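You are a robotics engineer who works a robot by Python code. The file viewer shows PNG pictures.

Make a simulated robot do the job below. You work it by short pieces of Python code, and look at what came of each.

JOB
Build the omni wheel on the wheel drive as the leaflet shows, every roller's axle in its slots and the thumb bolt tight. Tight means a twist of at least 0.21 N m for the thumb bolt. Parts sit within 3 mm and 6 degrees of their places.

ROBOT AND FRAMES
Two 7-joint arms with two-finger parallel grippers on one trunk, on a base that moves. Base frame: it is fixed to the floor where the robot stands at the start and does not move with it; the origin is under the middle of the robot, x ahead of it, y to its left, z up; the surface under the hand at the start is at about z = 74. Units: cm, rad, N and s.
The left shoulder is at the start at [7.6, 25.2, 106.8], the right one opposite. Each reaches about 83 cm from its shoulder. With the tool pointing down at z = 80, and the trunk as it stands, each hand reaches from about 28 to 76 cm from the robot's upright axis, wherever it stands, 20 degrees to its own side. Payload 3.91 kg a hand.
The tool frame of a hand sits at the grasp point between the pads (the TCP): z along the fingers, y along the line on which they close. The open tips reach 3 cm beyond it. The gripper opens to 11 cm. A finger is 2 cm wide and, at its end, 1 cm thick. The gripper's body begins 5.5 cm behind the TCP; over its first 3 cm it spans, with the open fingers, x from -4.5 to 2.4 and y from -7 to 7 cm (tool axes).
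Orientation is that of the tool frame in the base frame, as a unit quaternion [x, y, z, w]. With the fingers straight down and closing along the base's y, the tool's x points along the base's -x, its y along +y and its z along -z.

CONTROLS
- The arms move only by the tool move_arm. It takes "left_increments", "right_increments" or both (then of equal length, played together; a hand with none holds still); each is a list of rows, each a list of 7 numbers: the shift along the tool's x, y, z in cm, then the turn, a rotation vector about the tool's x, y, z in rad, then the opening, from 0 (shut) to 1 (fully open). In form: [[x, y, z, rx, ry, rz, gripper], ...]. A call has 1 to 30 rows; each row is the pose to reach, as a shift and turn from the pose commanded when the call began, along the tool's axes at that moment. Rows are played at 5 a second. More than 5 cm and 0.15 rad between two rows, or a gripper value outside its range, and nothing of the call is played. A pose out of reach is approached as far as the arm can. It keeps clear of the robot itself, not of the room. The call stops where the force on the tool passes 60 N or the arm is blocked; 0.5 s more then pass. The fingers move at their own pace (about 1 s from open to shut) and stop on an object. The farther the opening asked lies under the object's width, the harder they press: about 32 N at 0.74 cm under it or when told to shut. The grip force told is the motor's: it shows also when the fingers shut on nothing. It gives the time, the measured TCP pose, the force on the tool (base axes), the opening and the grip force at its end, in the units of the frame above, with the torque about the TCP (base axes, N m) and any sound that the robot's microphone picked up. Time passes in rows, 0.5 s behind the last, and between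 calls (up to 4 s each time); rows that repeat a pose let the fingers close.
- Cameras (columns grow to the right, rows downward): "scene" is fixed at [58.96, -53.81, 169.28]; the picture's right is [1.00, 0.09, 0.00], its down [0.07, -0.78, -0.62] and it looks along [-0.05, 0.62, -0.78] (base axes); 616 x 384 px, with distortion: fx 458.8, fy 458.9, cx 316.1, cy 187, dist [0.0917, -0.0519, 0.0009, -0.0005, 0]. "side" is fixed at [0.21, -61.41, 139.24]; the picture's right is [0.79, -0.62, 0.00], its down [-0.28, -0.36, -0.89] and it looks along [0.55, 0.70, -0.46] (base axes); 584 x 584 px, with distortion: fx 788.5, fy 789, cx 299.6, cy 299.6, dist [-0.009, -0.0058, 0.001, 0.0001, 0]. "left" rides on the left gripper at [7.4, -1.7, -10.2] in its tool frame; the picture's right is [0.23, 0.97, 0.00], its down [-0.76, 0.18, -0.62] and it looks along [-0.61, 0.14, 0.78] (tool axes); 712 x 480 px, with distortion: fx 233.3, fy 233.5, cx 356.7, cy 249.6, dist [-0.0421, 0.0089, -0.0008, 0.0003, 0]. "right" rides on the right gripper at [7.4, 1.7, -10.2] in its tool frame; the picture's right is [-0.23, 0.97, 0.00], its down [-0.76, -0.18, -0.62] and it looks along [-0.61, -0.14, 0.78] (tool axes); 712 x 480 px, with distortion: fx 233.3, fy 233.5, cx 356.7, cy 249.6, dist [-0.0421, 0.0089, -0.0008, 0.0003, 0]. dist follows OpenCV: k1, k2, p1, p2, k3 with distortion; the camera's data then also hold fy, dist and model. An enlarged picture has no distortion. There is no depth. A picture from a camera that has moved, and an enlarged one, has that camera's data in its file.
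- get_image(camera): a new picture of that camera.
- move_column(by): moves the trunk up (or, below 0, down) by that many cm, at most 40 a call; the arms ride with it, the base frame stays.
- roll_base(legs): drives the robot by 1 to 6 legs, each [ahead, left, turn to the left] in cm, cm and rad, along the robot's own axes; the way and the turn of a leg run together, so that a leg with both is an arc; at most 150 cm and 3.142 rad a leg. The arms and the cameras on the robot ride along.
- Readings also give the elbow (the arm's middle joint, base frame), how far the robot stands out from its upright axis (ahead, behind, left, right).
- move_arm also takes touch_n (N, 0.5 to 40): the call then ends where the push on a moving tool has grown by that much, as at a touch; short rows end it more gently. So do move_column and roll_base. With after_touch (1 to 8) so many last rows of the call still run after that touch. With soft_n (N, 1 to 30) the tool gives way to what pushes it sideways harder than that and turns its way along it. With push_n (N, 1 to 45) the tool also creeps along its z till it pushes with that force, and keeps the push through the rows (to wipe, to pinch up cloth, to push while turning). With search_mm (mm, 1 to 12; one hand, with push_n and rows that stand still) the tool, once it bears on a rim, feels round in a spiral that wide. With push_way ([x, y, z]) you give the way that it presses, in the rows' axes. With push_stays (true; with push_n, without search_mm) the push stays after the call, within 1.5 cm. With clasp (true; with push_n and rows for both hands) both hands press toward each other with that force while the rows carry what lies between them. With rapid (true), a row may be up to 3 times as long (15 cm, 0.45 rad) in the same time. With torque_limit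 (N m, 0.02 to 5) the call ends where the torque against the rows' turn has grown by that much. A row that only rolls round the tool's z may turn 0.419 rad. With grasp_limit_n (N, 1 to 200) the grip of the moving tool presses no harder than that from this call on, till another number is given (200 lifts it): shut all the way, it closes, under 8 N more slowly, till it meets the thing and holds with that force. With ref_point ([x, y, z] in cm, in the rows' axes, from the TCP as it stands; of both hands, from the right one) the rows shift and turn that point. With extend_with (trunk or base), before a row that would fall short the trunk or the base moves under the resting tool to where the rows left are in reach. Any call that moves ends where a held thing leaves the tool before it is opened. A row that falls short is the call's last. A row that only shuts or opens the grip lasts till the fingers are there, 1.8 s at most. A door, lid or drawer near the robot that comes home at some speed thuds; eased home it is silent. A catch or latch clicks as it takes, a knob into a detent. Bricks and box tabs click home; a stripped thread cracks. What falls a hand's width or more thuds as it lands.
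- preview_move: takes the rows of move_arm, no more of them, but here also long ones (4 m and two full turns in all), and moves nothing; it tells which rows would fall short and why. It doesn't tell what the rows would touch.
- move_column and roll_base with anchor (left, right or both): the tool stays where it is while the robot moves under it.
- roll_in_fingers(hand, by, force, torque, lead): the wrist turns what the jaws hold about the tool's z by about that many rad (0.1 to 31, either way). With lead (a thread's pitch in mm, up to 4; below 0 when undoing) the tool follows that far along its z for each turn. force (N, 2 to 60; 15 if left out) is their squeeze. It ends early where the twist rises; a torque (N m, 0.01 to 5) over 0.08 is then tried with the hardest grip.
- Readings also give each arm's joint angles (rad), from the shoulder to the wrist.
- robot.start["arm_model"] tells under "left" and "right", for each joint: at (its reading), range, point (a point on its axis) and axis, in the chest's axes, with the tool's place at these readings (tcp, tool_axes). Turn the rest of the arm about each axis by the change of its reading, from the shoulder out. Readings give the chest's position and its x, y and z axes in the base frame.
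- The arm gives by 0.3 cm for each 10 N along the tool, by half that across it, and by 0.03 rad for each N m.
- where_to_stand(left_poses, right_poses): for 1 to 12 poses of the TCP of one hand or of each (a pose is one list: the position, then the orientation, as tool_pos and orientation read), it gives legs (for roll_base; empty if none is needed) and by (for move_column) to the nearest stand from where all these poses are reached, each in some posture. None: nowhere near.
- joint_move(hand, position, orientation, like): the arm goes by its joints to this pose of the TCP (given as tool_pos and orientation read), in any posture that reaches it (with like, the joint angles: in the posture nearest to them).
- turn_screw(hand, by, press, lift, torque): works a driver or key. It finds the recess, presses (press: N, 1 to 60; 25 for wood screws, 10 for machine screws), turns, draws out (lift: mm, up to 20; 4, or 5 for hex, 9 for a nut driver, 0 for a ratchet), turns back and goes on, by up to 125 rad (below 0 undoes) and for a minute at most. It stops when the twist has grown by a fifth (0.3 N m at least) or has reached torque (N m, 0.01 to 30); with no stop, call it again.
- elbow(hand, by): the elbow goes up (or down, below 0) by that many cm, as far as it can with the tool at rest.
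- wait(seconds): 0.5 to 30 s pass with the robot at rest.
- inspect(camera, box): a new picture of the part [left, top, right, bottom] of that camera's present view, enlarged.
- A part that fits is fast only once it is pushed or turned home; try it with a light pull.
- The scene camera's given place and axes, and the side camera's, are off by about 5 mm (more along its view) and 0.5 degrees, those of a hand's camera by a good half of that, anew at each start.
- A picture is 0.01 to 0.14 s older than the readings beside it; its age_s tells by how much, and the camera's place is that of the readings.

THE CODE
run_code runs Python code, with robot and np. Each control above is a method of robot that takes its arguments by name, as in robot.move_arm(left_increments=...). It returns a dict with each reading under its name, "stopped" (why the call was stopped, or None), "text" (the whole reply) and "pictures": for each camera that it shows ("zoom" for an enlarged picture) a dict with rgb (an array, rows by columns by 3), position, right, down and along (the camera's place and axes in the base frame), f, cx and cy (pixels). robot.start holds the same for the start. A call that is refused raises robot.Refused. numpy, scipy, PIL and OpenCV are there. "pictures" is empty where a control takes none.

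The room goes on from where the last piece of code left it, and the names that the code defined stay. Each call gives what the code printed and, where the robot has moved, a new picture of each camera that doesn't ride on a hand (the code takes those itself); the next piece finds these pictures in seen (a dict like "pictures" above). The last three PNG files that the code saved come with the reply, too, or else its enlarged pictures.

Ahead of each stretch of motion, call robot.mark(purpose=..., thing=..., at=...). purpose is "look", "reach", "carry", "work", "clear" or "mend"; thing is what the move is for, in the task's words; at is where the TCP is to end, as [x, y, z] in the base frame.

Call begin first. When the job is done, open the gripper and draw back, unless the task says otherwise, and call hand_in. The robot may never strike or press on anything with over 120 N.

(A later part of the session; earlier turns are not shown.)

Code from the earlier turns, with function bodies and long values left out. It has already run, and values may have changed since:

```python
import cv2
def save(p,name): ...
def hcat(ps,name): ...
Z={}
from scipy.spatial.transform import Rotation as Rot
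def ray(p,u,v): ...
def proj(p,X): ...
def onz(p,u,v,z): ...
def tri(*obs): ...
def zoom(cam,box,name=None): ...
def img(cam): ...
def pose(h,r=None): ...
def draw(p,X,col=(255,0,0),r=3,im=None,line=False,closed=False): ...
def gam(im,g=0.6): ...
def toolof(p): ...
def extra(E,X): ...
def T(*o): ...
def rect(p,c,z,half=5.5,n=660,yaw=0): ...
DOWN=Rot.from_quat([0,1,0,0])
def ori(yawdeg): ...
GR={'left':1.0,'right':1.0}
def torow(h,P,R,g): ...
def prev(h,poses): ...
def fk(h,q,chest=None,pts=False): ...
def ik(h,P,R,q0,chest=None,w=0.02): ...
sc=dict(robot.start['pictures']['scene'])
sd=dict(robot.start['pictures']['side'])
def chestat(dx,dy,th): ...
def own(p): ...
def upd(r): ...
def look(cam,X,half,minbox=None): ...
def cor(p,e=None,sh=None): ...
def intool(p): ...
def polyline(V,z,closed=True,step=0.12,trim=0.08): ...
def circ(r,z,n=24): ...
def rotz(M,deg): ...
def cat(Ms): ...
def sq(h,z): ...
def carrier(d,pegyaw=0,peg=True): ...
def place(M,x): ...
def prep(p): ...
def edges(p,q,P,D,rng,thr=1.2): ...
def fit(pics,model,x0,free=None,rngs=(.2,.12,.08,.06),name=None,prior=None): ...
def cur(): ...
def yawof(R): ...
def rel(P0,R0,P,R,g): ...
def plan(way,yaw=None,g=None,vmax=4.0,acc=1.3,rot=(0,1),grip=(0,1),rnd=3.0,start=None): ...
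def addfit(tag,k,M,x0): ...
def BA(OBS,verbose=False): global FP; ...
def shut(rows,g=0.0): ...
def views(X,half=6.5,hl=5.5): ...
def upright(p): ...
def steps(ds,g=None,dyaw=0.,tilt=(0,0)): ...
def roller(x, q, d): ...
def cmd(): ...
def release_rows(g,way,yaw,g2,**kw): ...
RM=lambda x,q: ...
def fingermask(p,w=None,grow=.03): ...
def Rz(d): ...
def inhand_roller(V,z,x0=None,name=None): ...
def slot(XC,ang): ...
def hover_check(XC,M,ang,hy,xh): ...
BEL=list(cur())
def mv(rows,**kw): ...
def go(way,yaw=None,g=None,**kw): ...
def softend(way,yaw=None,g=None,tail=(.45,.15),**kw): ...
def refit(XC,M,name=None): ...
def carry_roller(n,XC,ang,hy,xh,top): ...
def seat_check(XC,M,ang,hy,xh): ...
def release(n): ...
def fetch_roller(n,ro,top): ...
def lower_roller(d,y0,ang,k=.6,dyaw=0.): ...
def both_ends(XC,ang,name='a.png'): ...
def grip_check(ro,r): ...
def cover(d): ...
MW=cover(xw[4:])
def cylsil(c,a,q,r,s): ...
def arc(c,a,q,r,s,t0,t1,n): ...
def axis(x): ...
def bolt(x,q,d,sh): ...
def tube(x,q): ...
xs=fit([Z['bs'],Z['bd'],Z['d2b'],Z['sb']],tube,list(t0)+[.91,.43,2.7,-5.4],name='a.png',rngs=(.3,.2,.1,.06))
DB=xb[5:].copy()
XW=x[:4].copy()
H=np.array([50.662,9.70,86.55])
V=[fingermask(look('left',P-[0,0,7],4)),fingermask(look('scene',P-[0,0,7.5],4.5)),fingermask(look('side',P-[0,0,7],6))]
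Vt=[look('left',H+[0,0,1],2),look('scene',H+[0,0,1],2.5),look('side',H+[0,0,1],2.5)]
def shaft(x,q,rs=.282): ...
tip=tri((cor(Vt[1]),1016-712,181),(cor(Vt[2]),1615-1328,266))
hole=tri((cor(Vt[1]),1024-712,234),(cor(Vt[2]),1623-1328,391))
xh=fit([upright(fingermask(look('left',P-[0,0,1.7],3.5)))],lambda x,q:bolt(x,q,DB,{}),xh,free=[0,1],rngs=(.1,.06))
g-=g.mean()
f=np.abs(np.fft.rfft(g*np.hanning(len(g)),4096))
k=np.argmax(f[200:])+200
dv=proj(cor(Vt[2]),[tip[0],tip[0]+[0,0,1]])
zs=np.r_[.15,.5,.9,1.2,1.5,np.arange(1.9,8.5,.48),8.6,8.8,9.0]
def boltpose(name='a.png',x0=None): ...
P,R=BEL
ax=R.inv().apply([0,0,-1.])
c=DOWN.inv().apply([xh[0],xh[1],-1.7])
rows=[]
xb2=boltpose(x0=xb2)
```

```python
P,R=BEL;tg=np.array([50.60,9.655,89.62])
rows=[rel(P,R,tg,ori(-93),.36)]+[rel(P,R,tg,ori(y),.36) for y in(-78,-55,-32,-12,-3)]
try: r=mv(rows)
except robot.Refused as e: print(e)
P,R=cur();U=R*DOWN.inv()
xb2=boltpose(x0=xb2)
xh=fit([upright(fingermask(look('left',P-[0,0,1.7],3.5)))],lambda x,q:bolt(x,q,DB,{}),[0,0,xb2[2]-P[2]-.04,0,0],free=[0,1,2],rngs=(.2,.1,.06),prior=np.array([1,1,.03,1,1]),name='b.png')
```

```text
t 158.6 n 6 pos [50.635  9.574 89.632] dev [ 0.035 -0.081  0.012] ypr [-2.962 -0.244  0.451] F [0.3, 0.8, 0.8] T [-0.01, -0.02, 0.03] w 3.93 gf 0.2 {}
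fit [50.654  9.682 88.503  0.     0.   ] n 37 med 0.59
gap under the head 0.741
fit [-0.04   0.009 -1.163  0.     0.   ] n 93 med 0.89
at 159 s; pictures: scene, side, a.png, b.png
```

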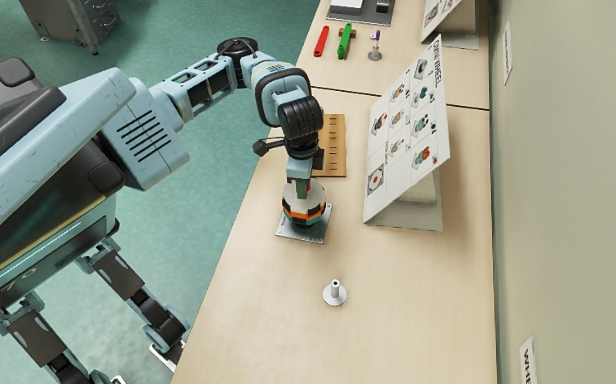

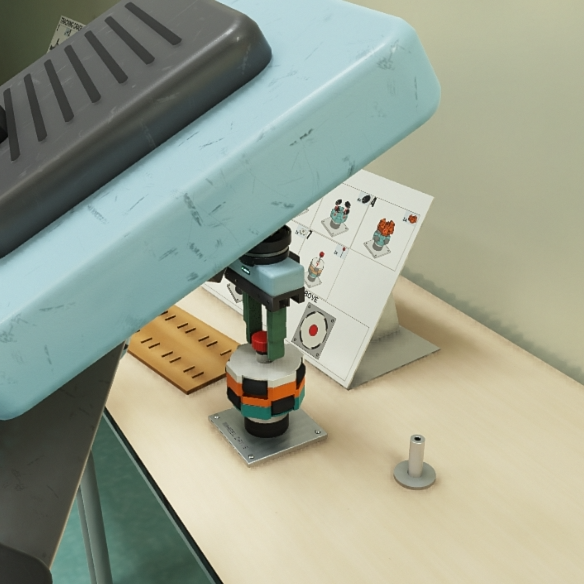

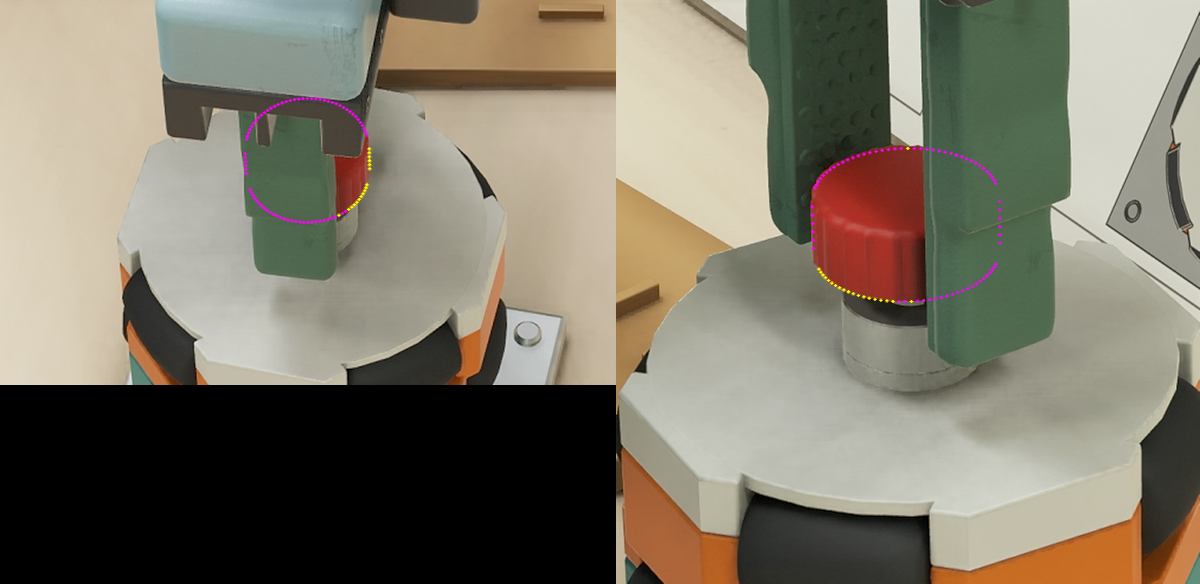

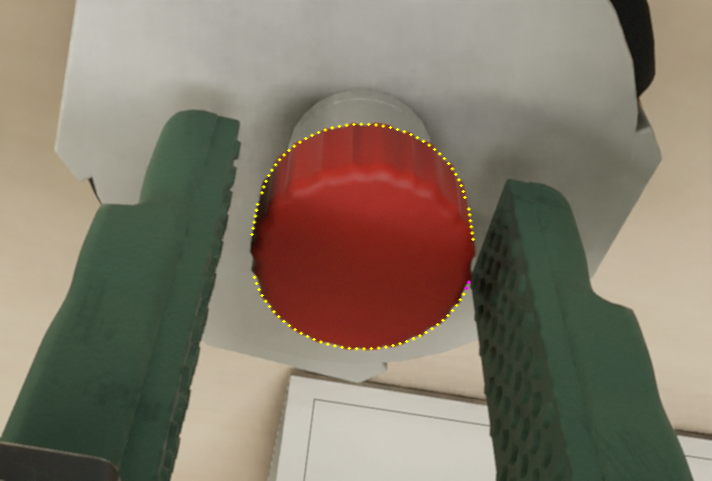

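```python
def roll(by,**kw):
    r=upd(robot.roll_in_fingers(hand='left',by=by,**kw));P,R=cur();BEL[0],BEL[1]=P,R;GR['left']=r['left_gripper_width']/11
    print('t',r['time_s'],'pos',P,'ypr',yawof(R),'F',r['left_contact_force'],'T',r['left_torque'],'w',r['left_gripper_width'],r['stopped'],{k:v for k,v in r.items() if k not in robot.start})
    return r
r=roll(18.8,force=15,torque=.28,lead=1.0)
print(r['text'][-500:])
xb2=boltpose()
```

```text
t 200.4 pos [50.607  9.688 89.327] ypr [179.472   0.629   0.227] F [-0.2, -0.1, 0.1] T [0.01, 0.01, 0.01] w 4.76 None {'left_mean force': [0.25, -0.43, 0.22], 'right_mean force': [-0.13, 0.0, 0.17], 'fingers rolled': 18.797, 'strokes': 7}
: [-0.13, 0.0, 0.17]
right_torque: [-0.01, -0.01, 0.0]
right_gripper_width: 11.01
right_grasp_force: 0.1
right_joint angles: [0.169, 2.049, 0.627, 1.963, 2.047, -1.569, 0.63]
right_elbow: [-21.34, -63.93, 121.05]
trunk travel left (down, up): [-32.9, 18.6]
robot x, y, heading: [-1.98, -10.6, -0.64]
stands out: [47.9, 31.1, 63.8, 61.9]
chest position: [2.56, -14.72, 107.64]
chest axes: [[0.6799, -0.5062, -0.5306], [0.5972, 0.8021, 0.0], [0.4256, -0.3169, 0.8476]]
fingers rolled: 18.797
strokes: 7
fit [50.653  9.701 88.199  0.     0.   ] n 45 med 0.71
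gap under the head 0.437
at 200 s; pictures: scene, side, a.png
```

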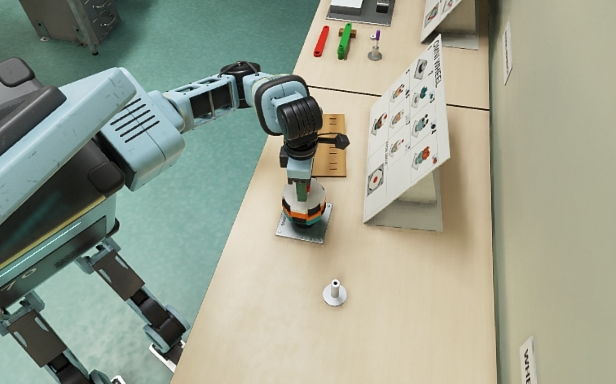

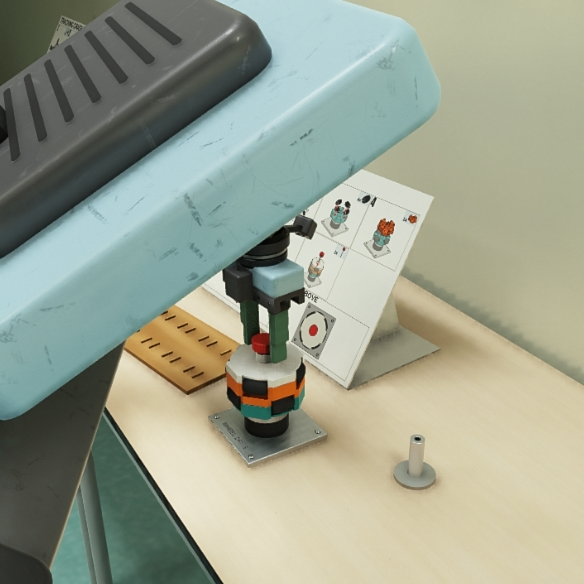

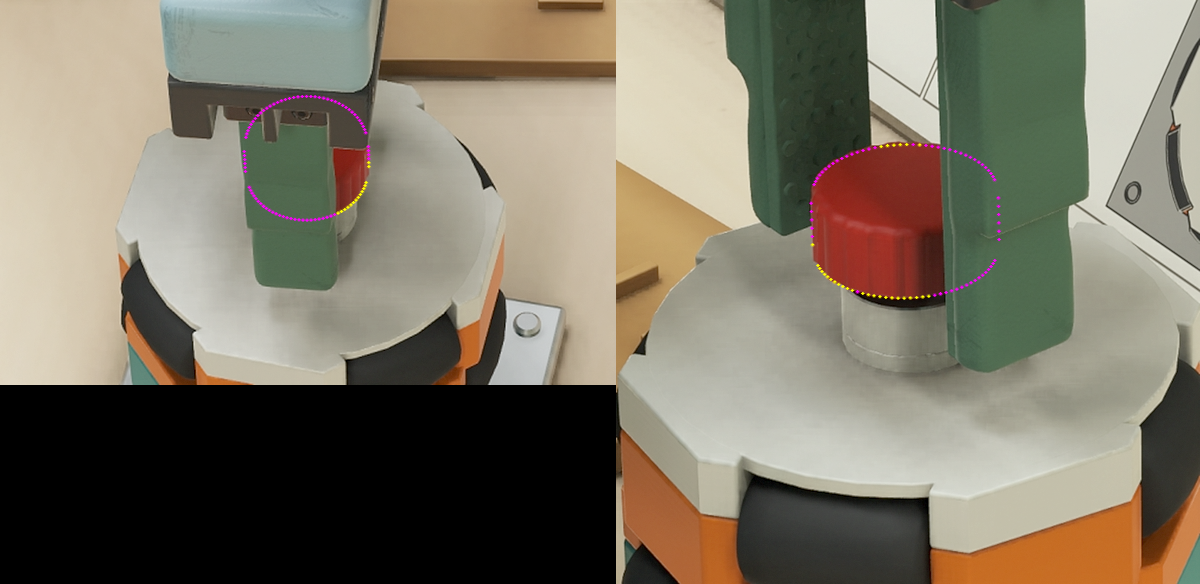

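```python
r=roll(31,force=15,torque=.28,lead=1.0)
print(r['text'][-400:])
xb2=boltpose()
```

```text
t 222.2 pos [50.586  9.638 89.332] ypr [-52.589  -0.697   0.496] F [-0.4, 0.3, -0.2] T [-0.04, -0.02, 0.02] w 4.77 the twist at the wrist rose to the torque asked for {'left_mean force': [0.07, -0.36, 0.0], 'right_mean force': [-0.16, 0.21, -0.47], 'fingers rolled': 5.044, 'strokes': 4}
 -1.569, 0.63]
right_elbow: [-21.34, -63.93, 121.05]
trunk travel left (down, up): [-32.9, 18.6]
robot x, y, heading: [-1.98, -10.6, -0.64]
stands out: [47.9, 31.1, 63.4, 61.9]
chest position: [2.56, -14.72, 107.64]
chest axes: [[0.6799, -0.5062, -0.5306], [0.5972, 0.8021, 0.0], [0.4256, -0.3169, 0.8476]]
fingers rolled: 5.044
strokes: 4
stopped: the twist at the wrist rose to the torque asked for
fit [50.658  9.698 88.137  0.     0.   ] n 102 med 0.73
gap under the head 0.375
at 222 s; pictures: scene, side, a.png
```

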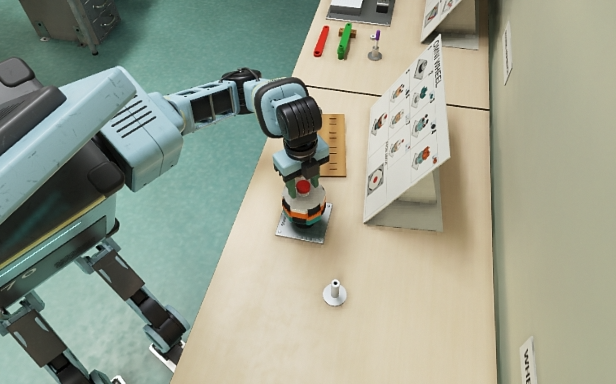

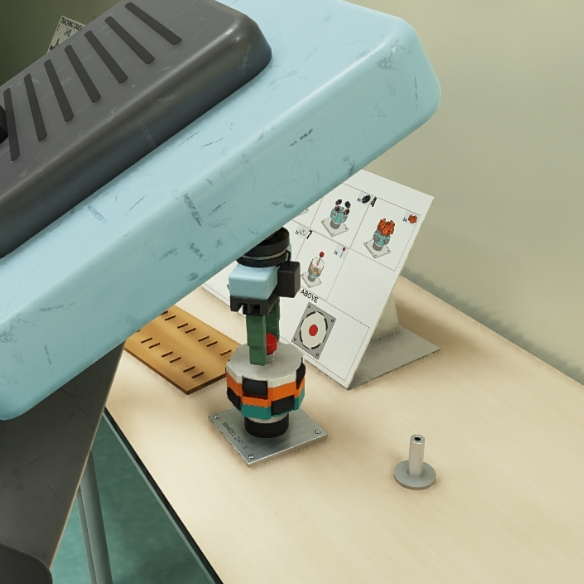

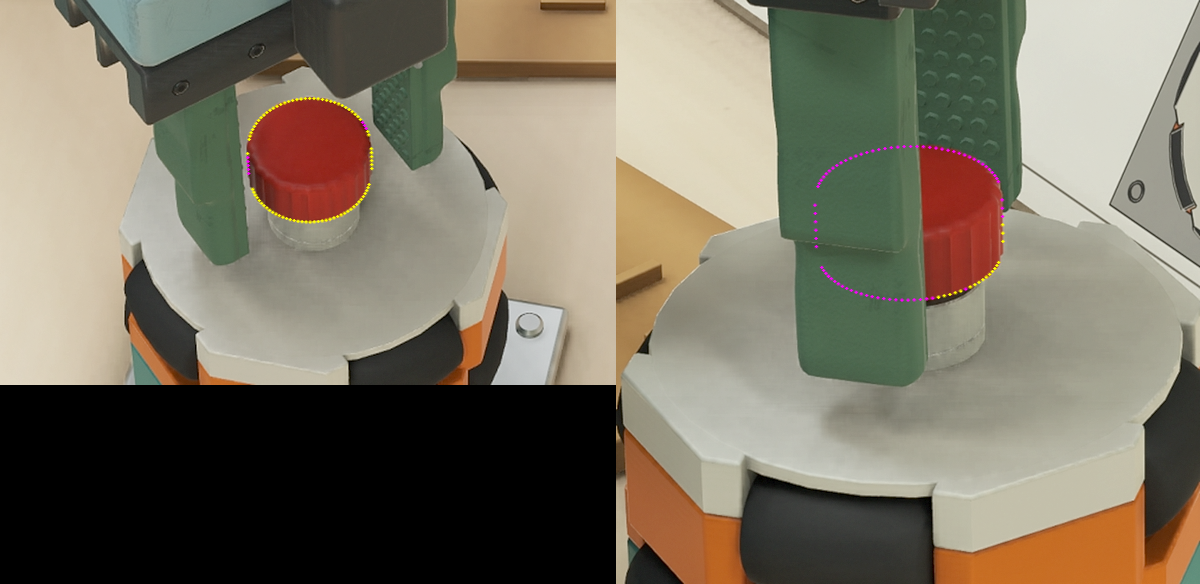

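```python
A=tri((cor(sc),450,157),(cor(sd),434,196))[0];B=tri((cor(sc),441,34),(cor(sd),263,132))[0];Cc=tri((cor(sc),364,222),(cor(sd),348,387))[0]
ex=(A-B)/np.linalg.norm(A-B);nrm=np.cross(ex,Cc-A);nrm/=np.linalg.norm(nrm);ey=np.cross(nrm,ex)
def onleaf(p,u,v):
    o,d=ray(cor(p),u,v);return o+d*((A-o)@nrm)/(d@nrm)
def leaf(p,c,half,n=900):
    g=(np.arange(n)-(n-1)/2)*2*half/n;X,Y=np.meshgrid(g,g)
    uv=proj(cor(p),c+X.reshape(-1,1)*ex+Y.reshape(-1,1)*ey).reshape(n,n,2).astype(np.float32)
    return cv2.remap(p['rgb'],uv[...,0],uv[...,1],cv2.INTER_CUBIC)
p=zoom('side',[212,250,276,312]);save(leaf(p,onleaf(sd,242,282),4.2),'a.png')
p=zoom('side',[295,240,355,295]);hcat([leaf(p,onleaf(sd,316,268),3.8,800),leaf(p,onleaf(sd,342,253),1.3,800)],'b.png')
```

```text
at 222 s; pictures: a.png, b.png
```

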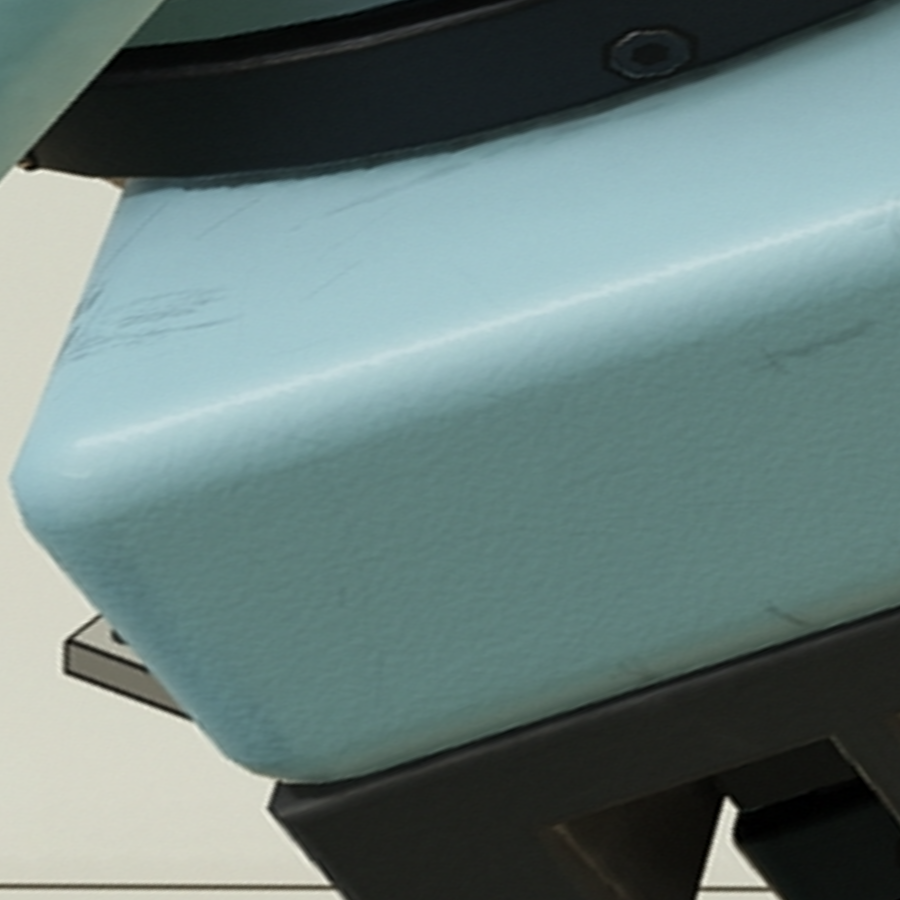

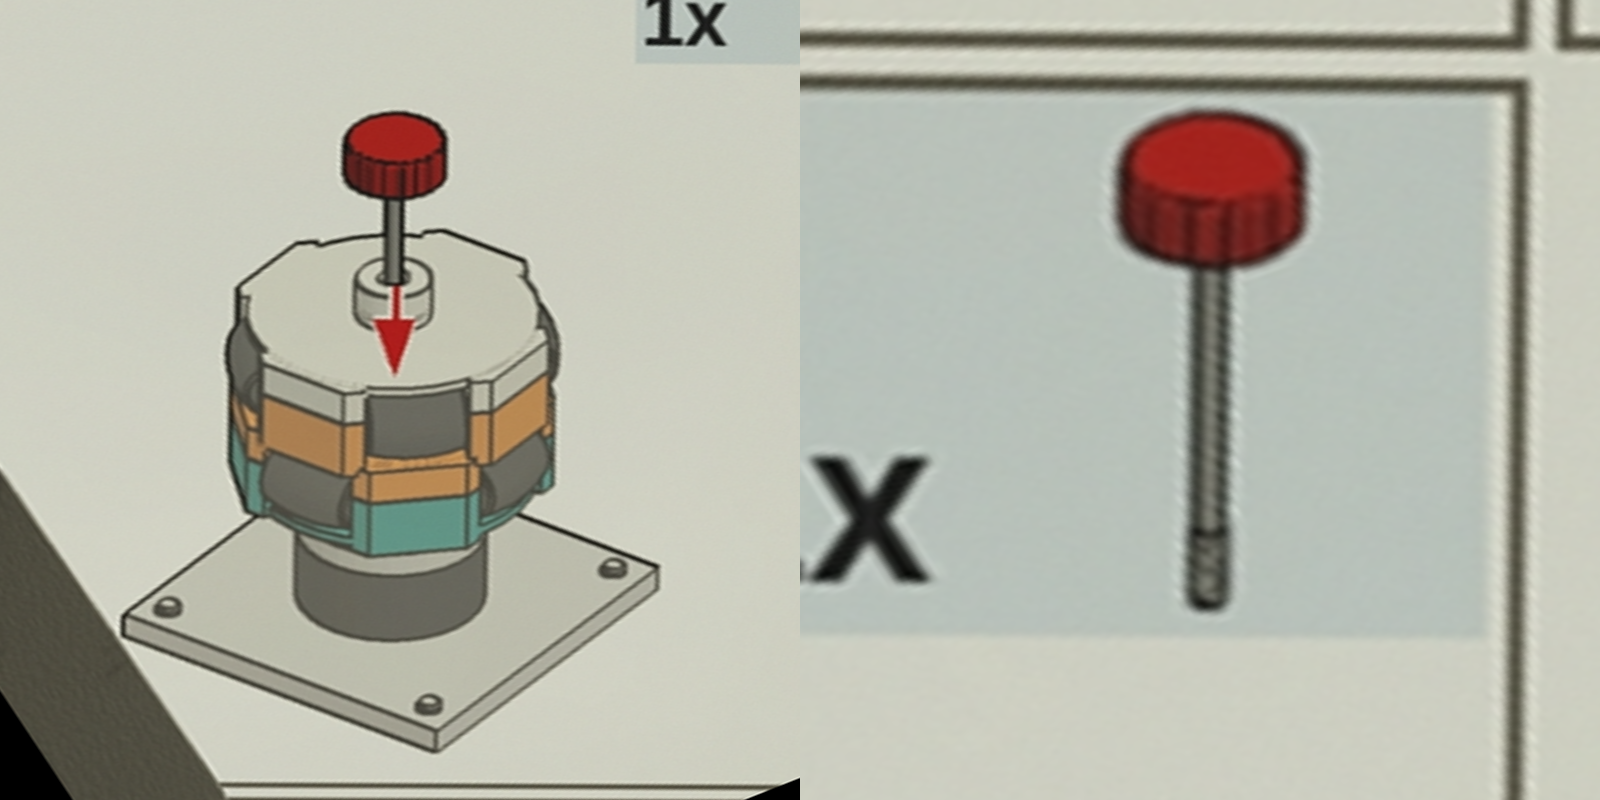

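```python
c=onleaf(sd,242,282);p=look('scene',c,4.0);save(leaf(p,c,4.2),'a.png');save(p,'b.png')
hcat([gam(look('side',[50.66,9.7,86.6],2.5)),gam(look('left',[50.66,9.7,86.9],2.5))],'c.png')
```

```text
at 222 s; pictures: a.png, b.png, c.png
```

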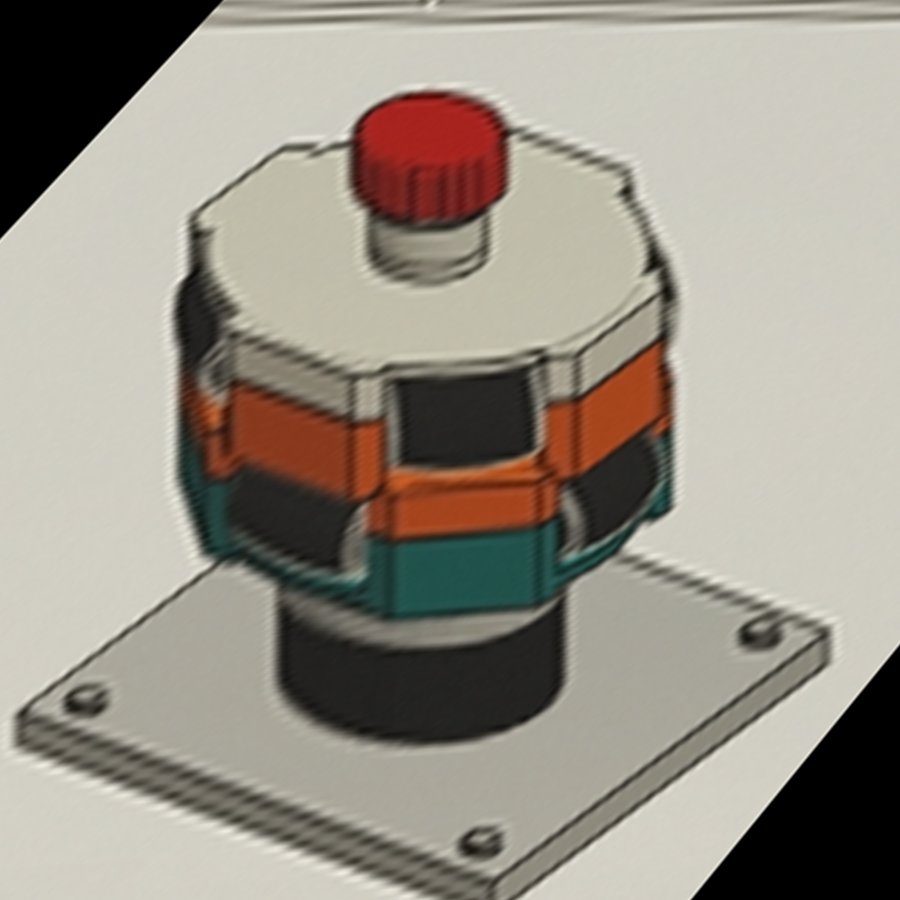

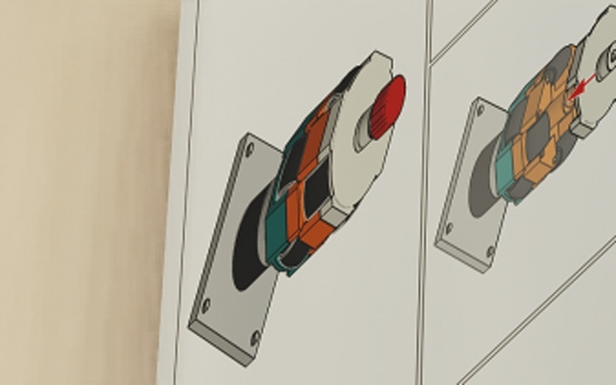

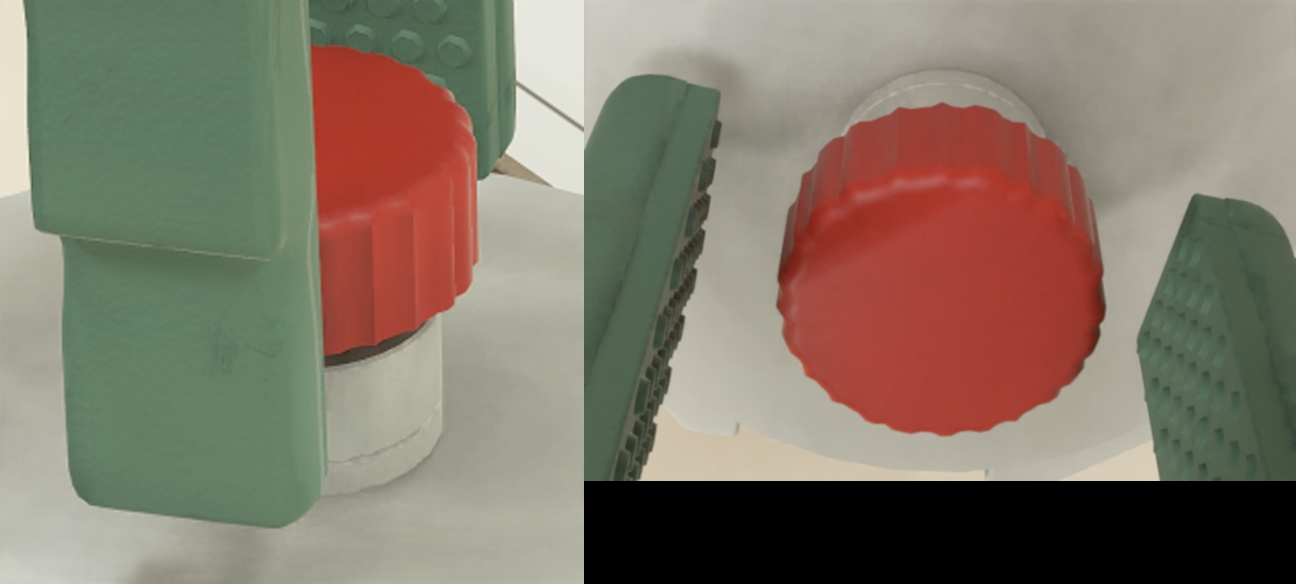

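```python
robot.mark(purpose='clear',thing='thumb bolt',at=[48,22,101])
P,R=BEL
r=mv(go([[P[0],P[1],96],[48,22,101]],None,1.0,grip=(.2,.8),rnd=3.5,acc=.9))
V=[look(c,[50.66,9.7,83.5],7) for c in('scene','side')]
x=fit(V,lambda x,q:place((MW[0][:-52],MW[1][:-52]),x),list(XW)+[0,0])
xb3=fit(V,lambda x,q:bolt(x,q,DB,{}),xb2,free=[0,1,2])
hcat(V,'a.png')
xs2=fit([look('scene',[59.3,-9.5,78],5),look('side',[59.3,-9.5,78],5)],tube,xs,free=[0,1]);print(xs)
p=zoom('scene',[270,105,370,180]);hcat([Z['sr'],p],'b.png')
save(look('left',[50.66,9.7,83],7),'c.png')
```

```text
t 224.9 n 11 pos [ 47.984  21.987 100.935] dev [-0.016 -0.013 -0.065] ypr [-52.602  -0.661   0.674] F [-0.1, -0.8, -0.3] T [0.02, 0.0, -0.02] w 10.98 gf 0.1 {}
fit [ 50.703   9.669  85.219 -53.156  -0.029  -0.18 ] n 307 med 0.44
fit [50.649  9.7   88.145  0.     0.   ] n 182 med 0.46
fit [59.334 -9.502 79.962  0.895  0.422  2.59  -5.314] n 207 med 0.37
[59.33  -9.498 79.962  0.895  0.422  2.59  -5.314]
at 225 s; pictures: scene, side, a.png, b.png, c.png
```

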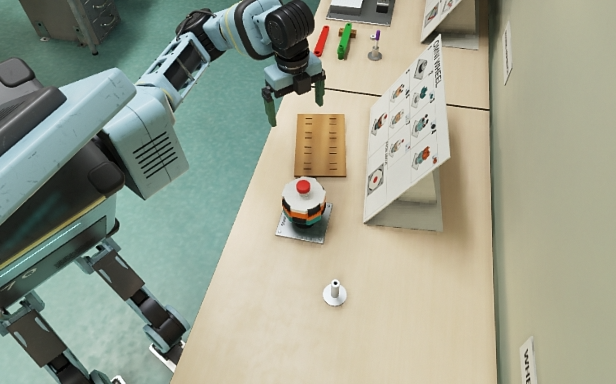

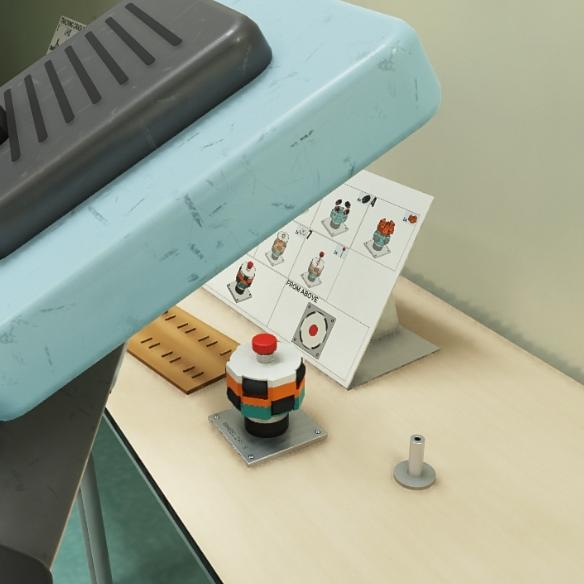

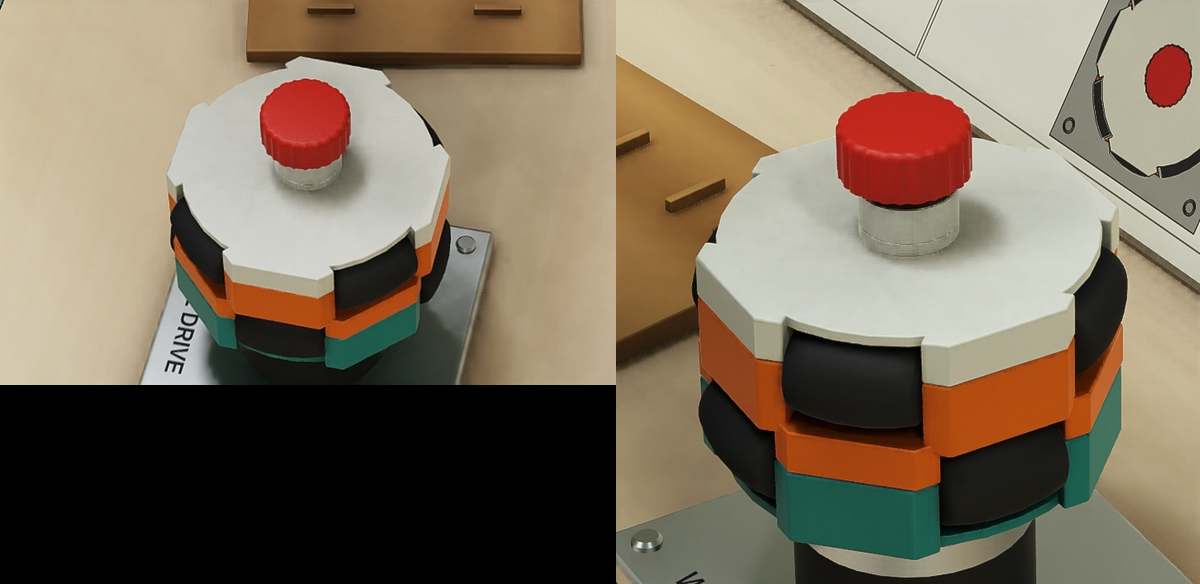

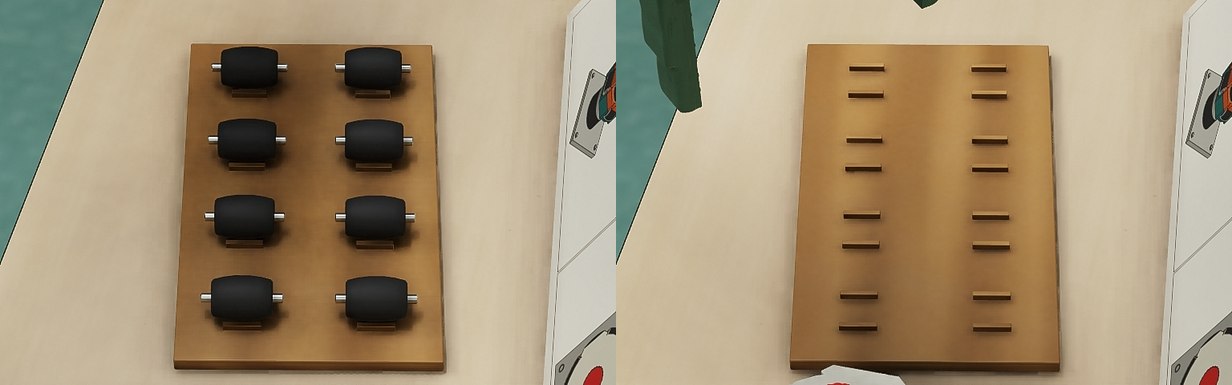

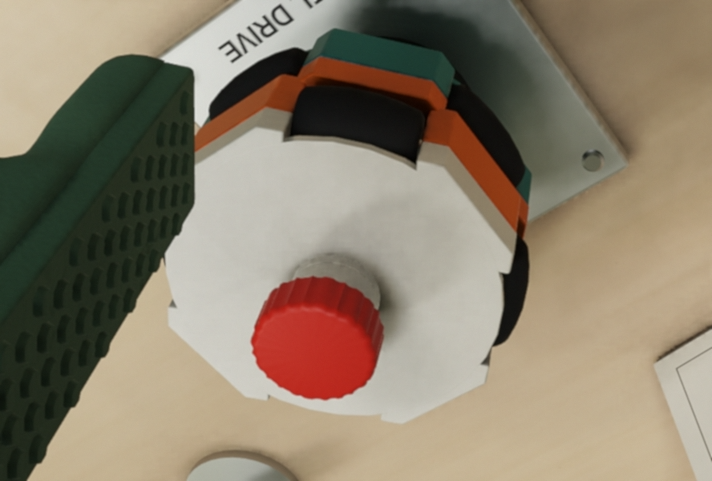

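Request:
hand_in()

```text
Handed in.
```

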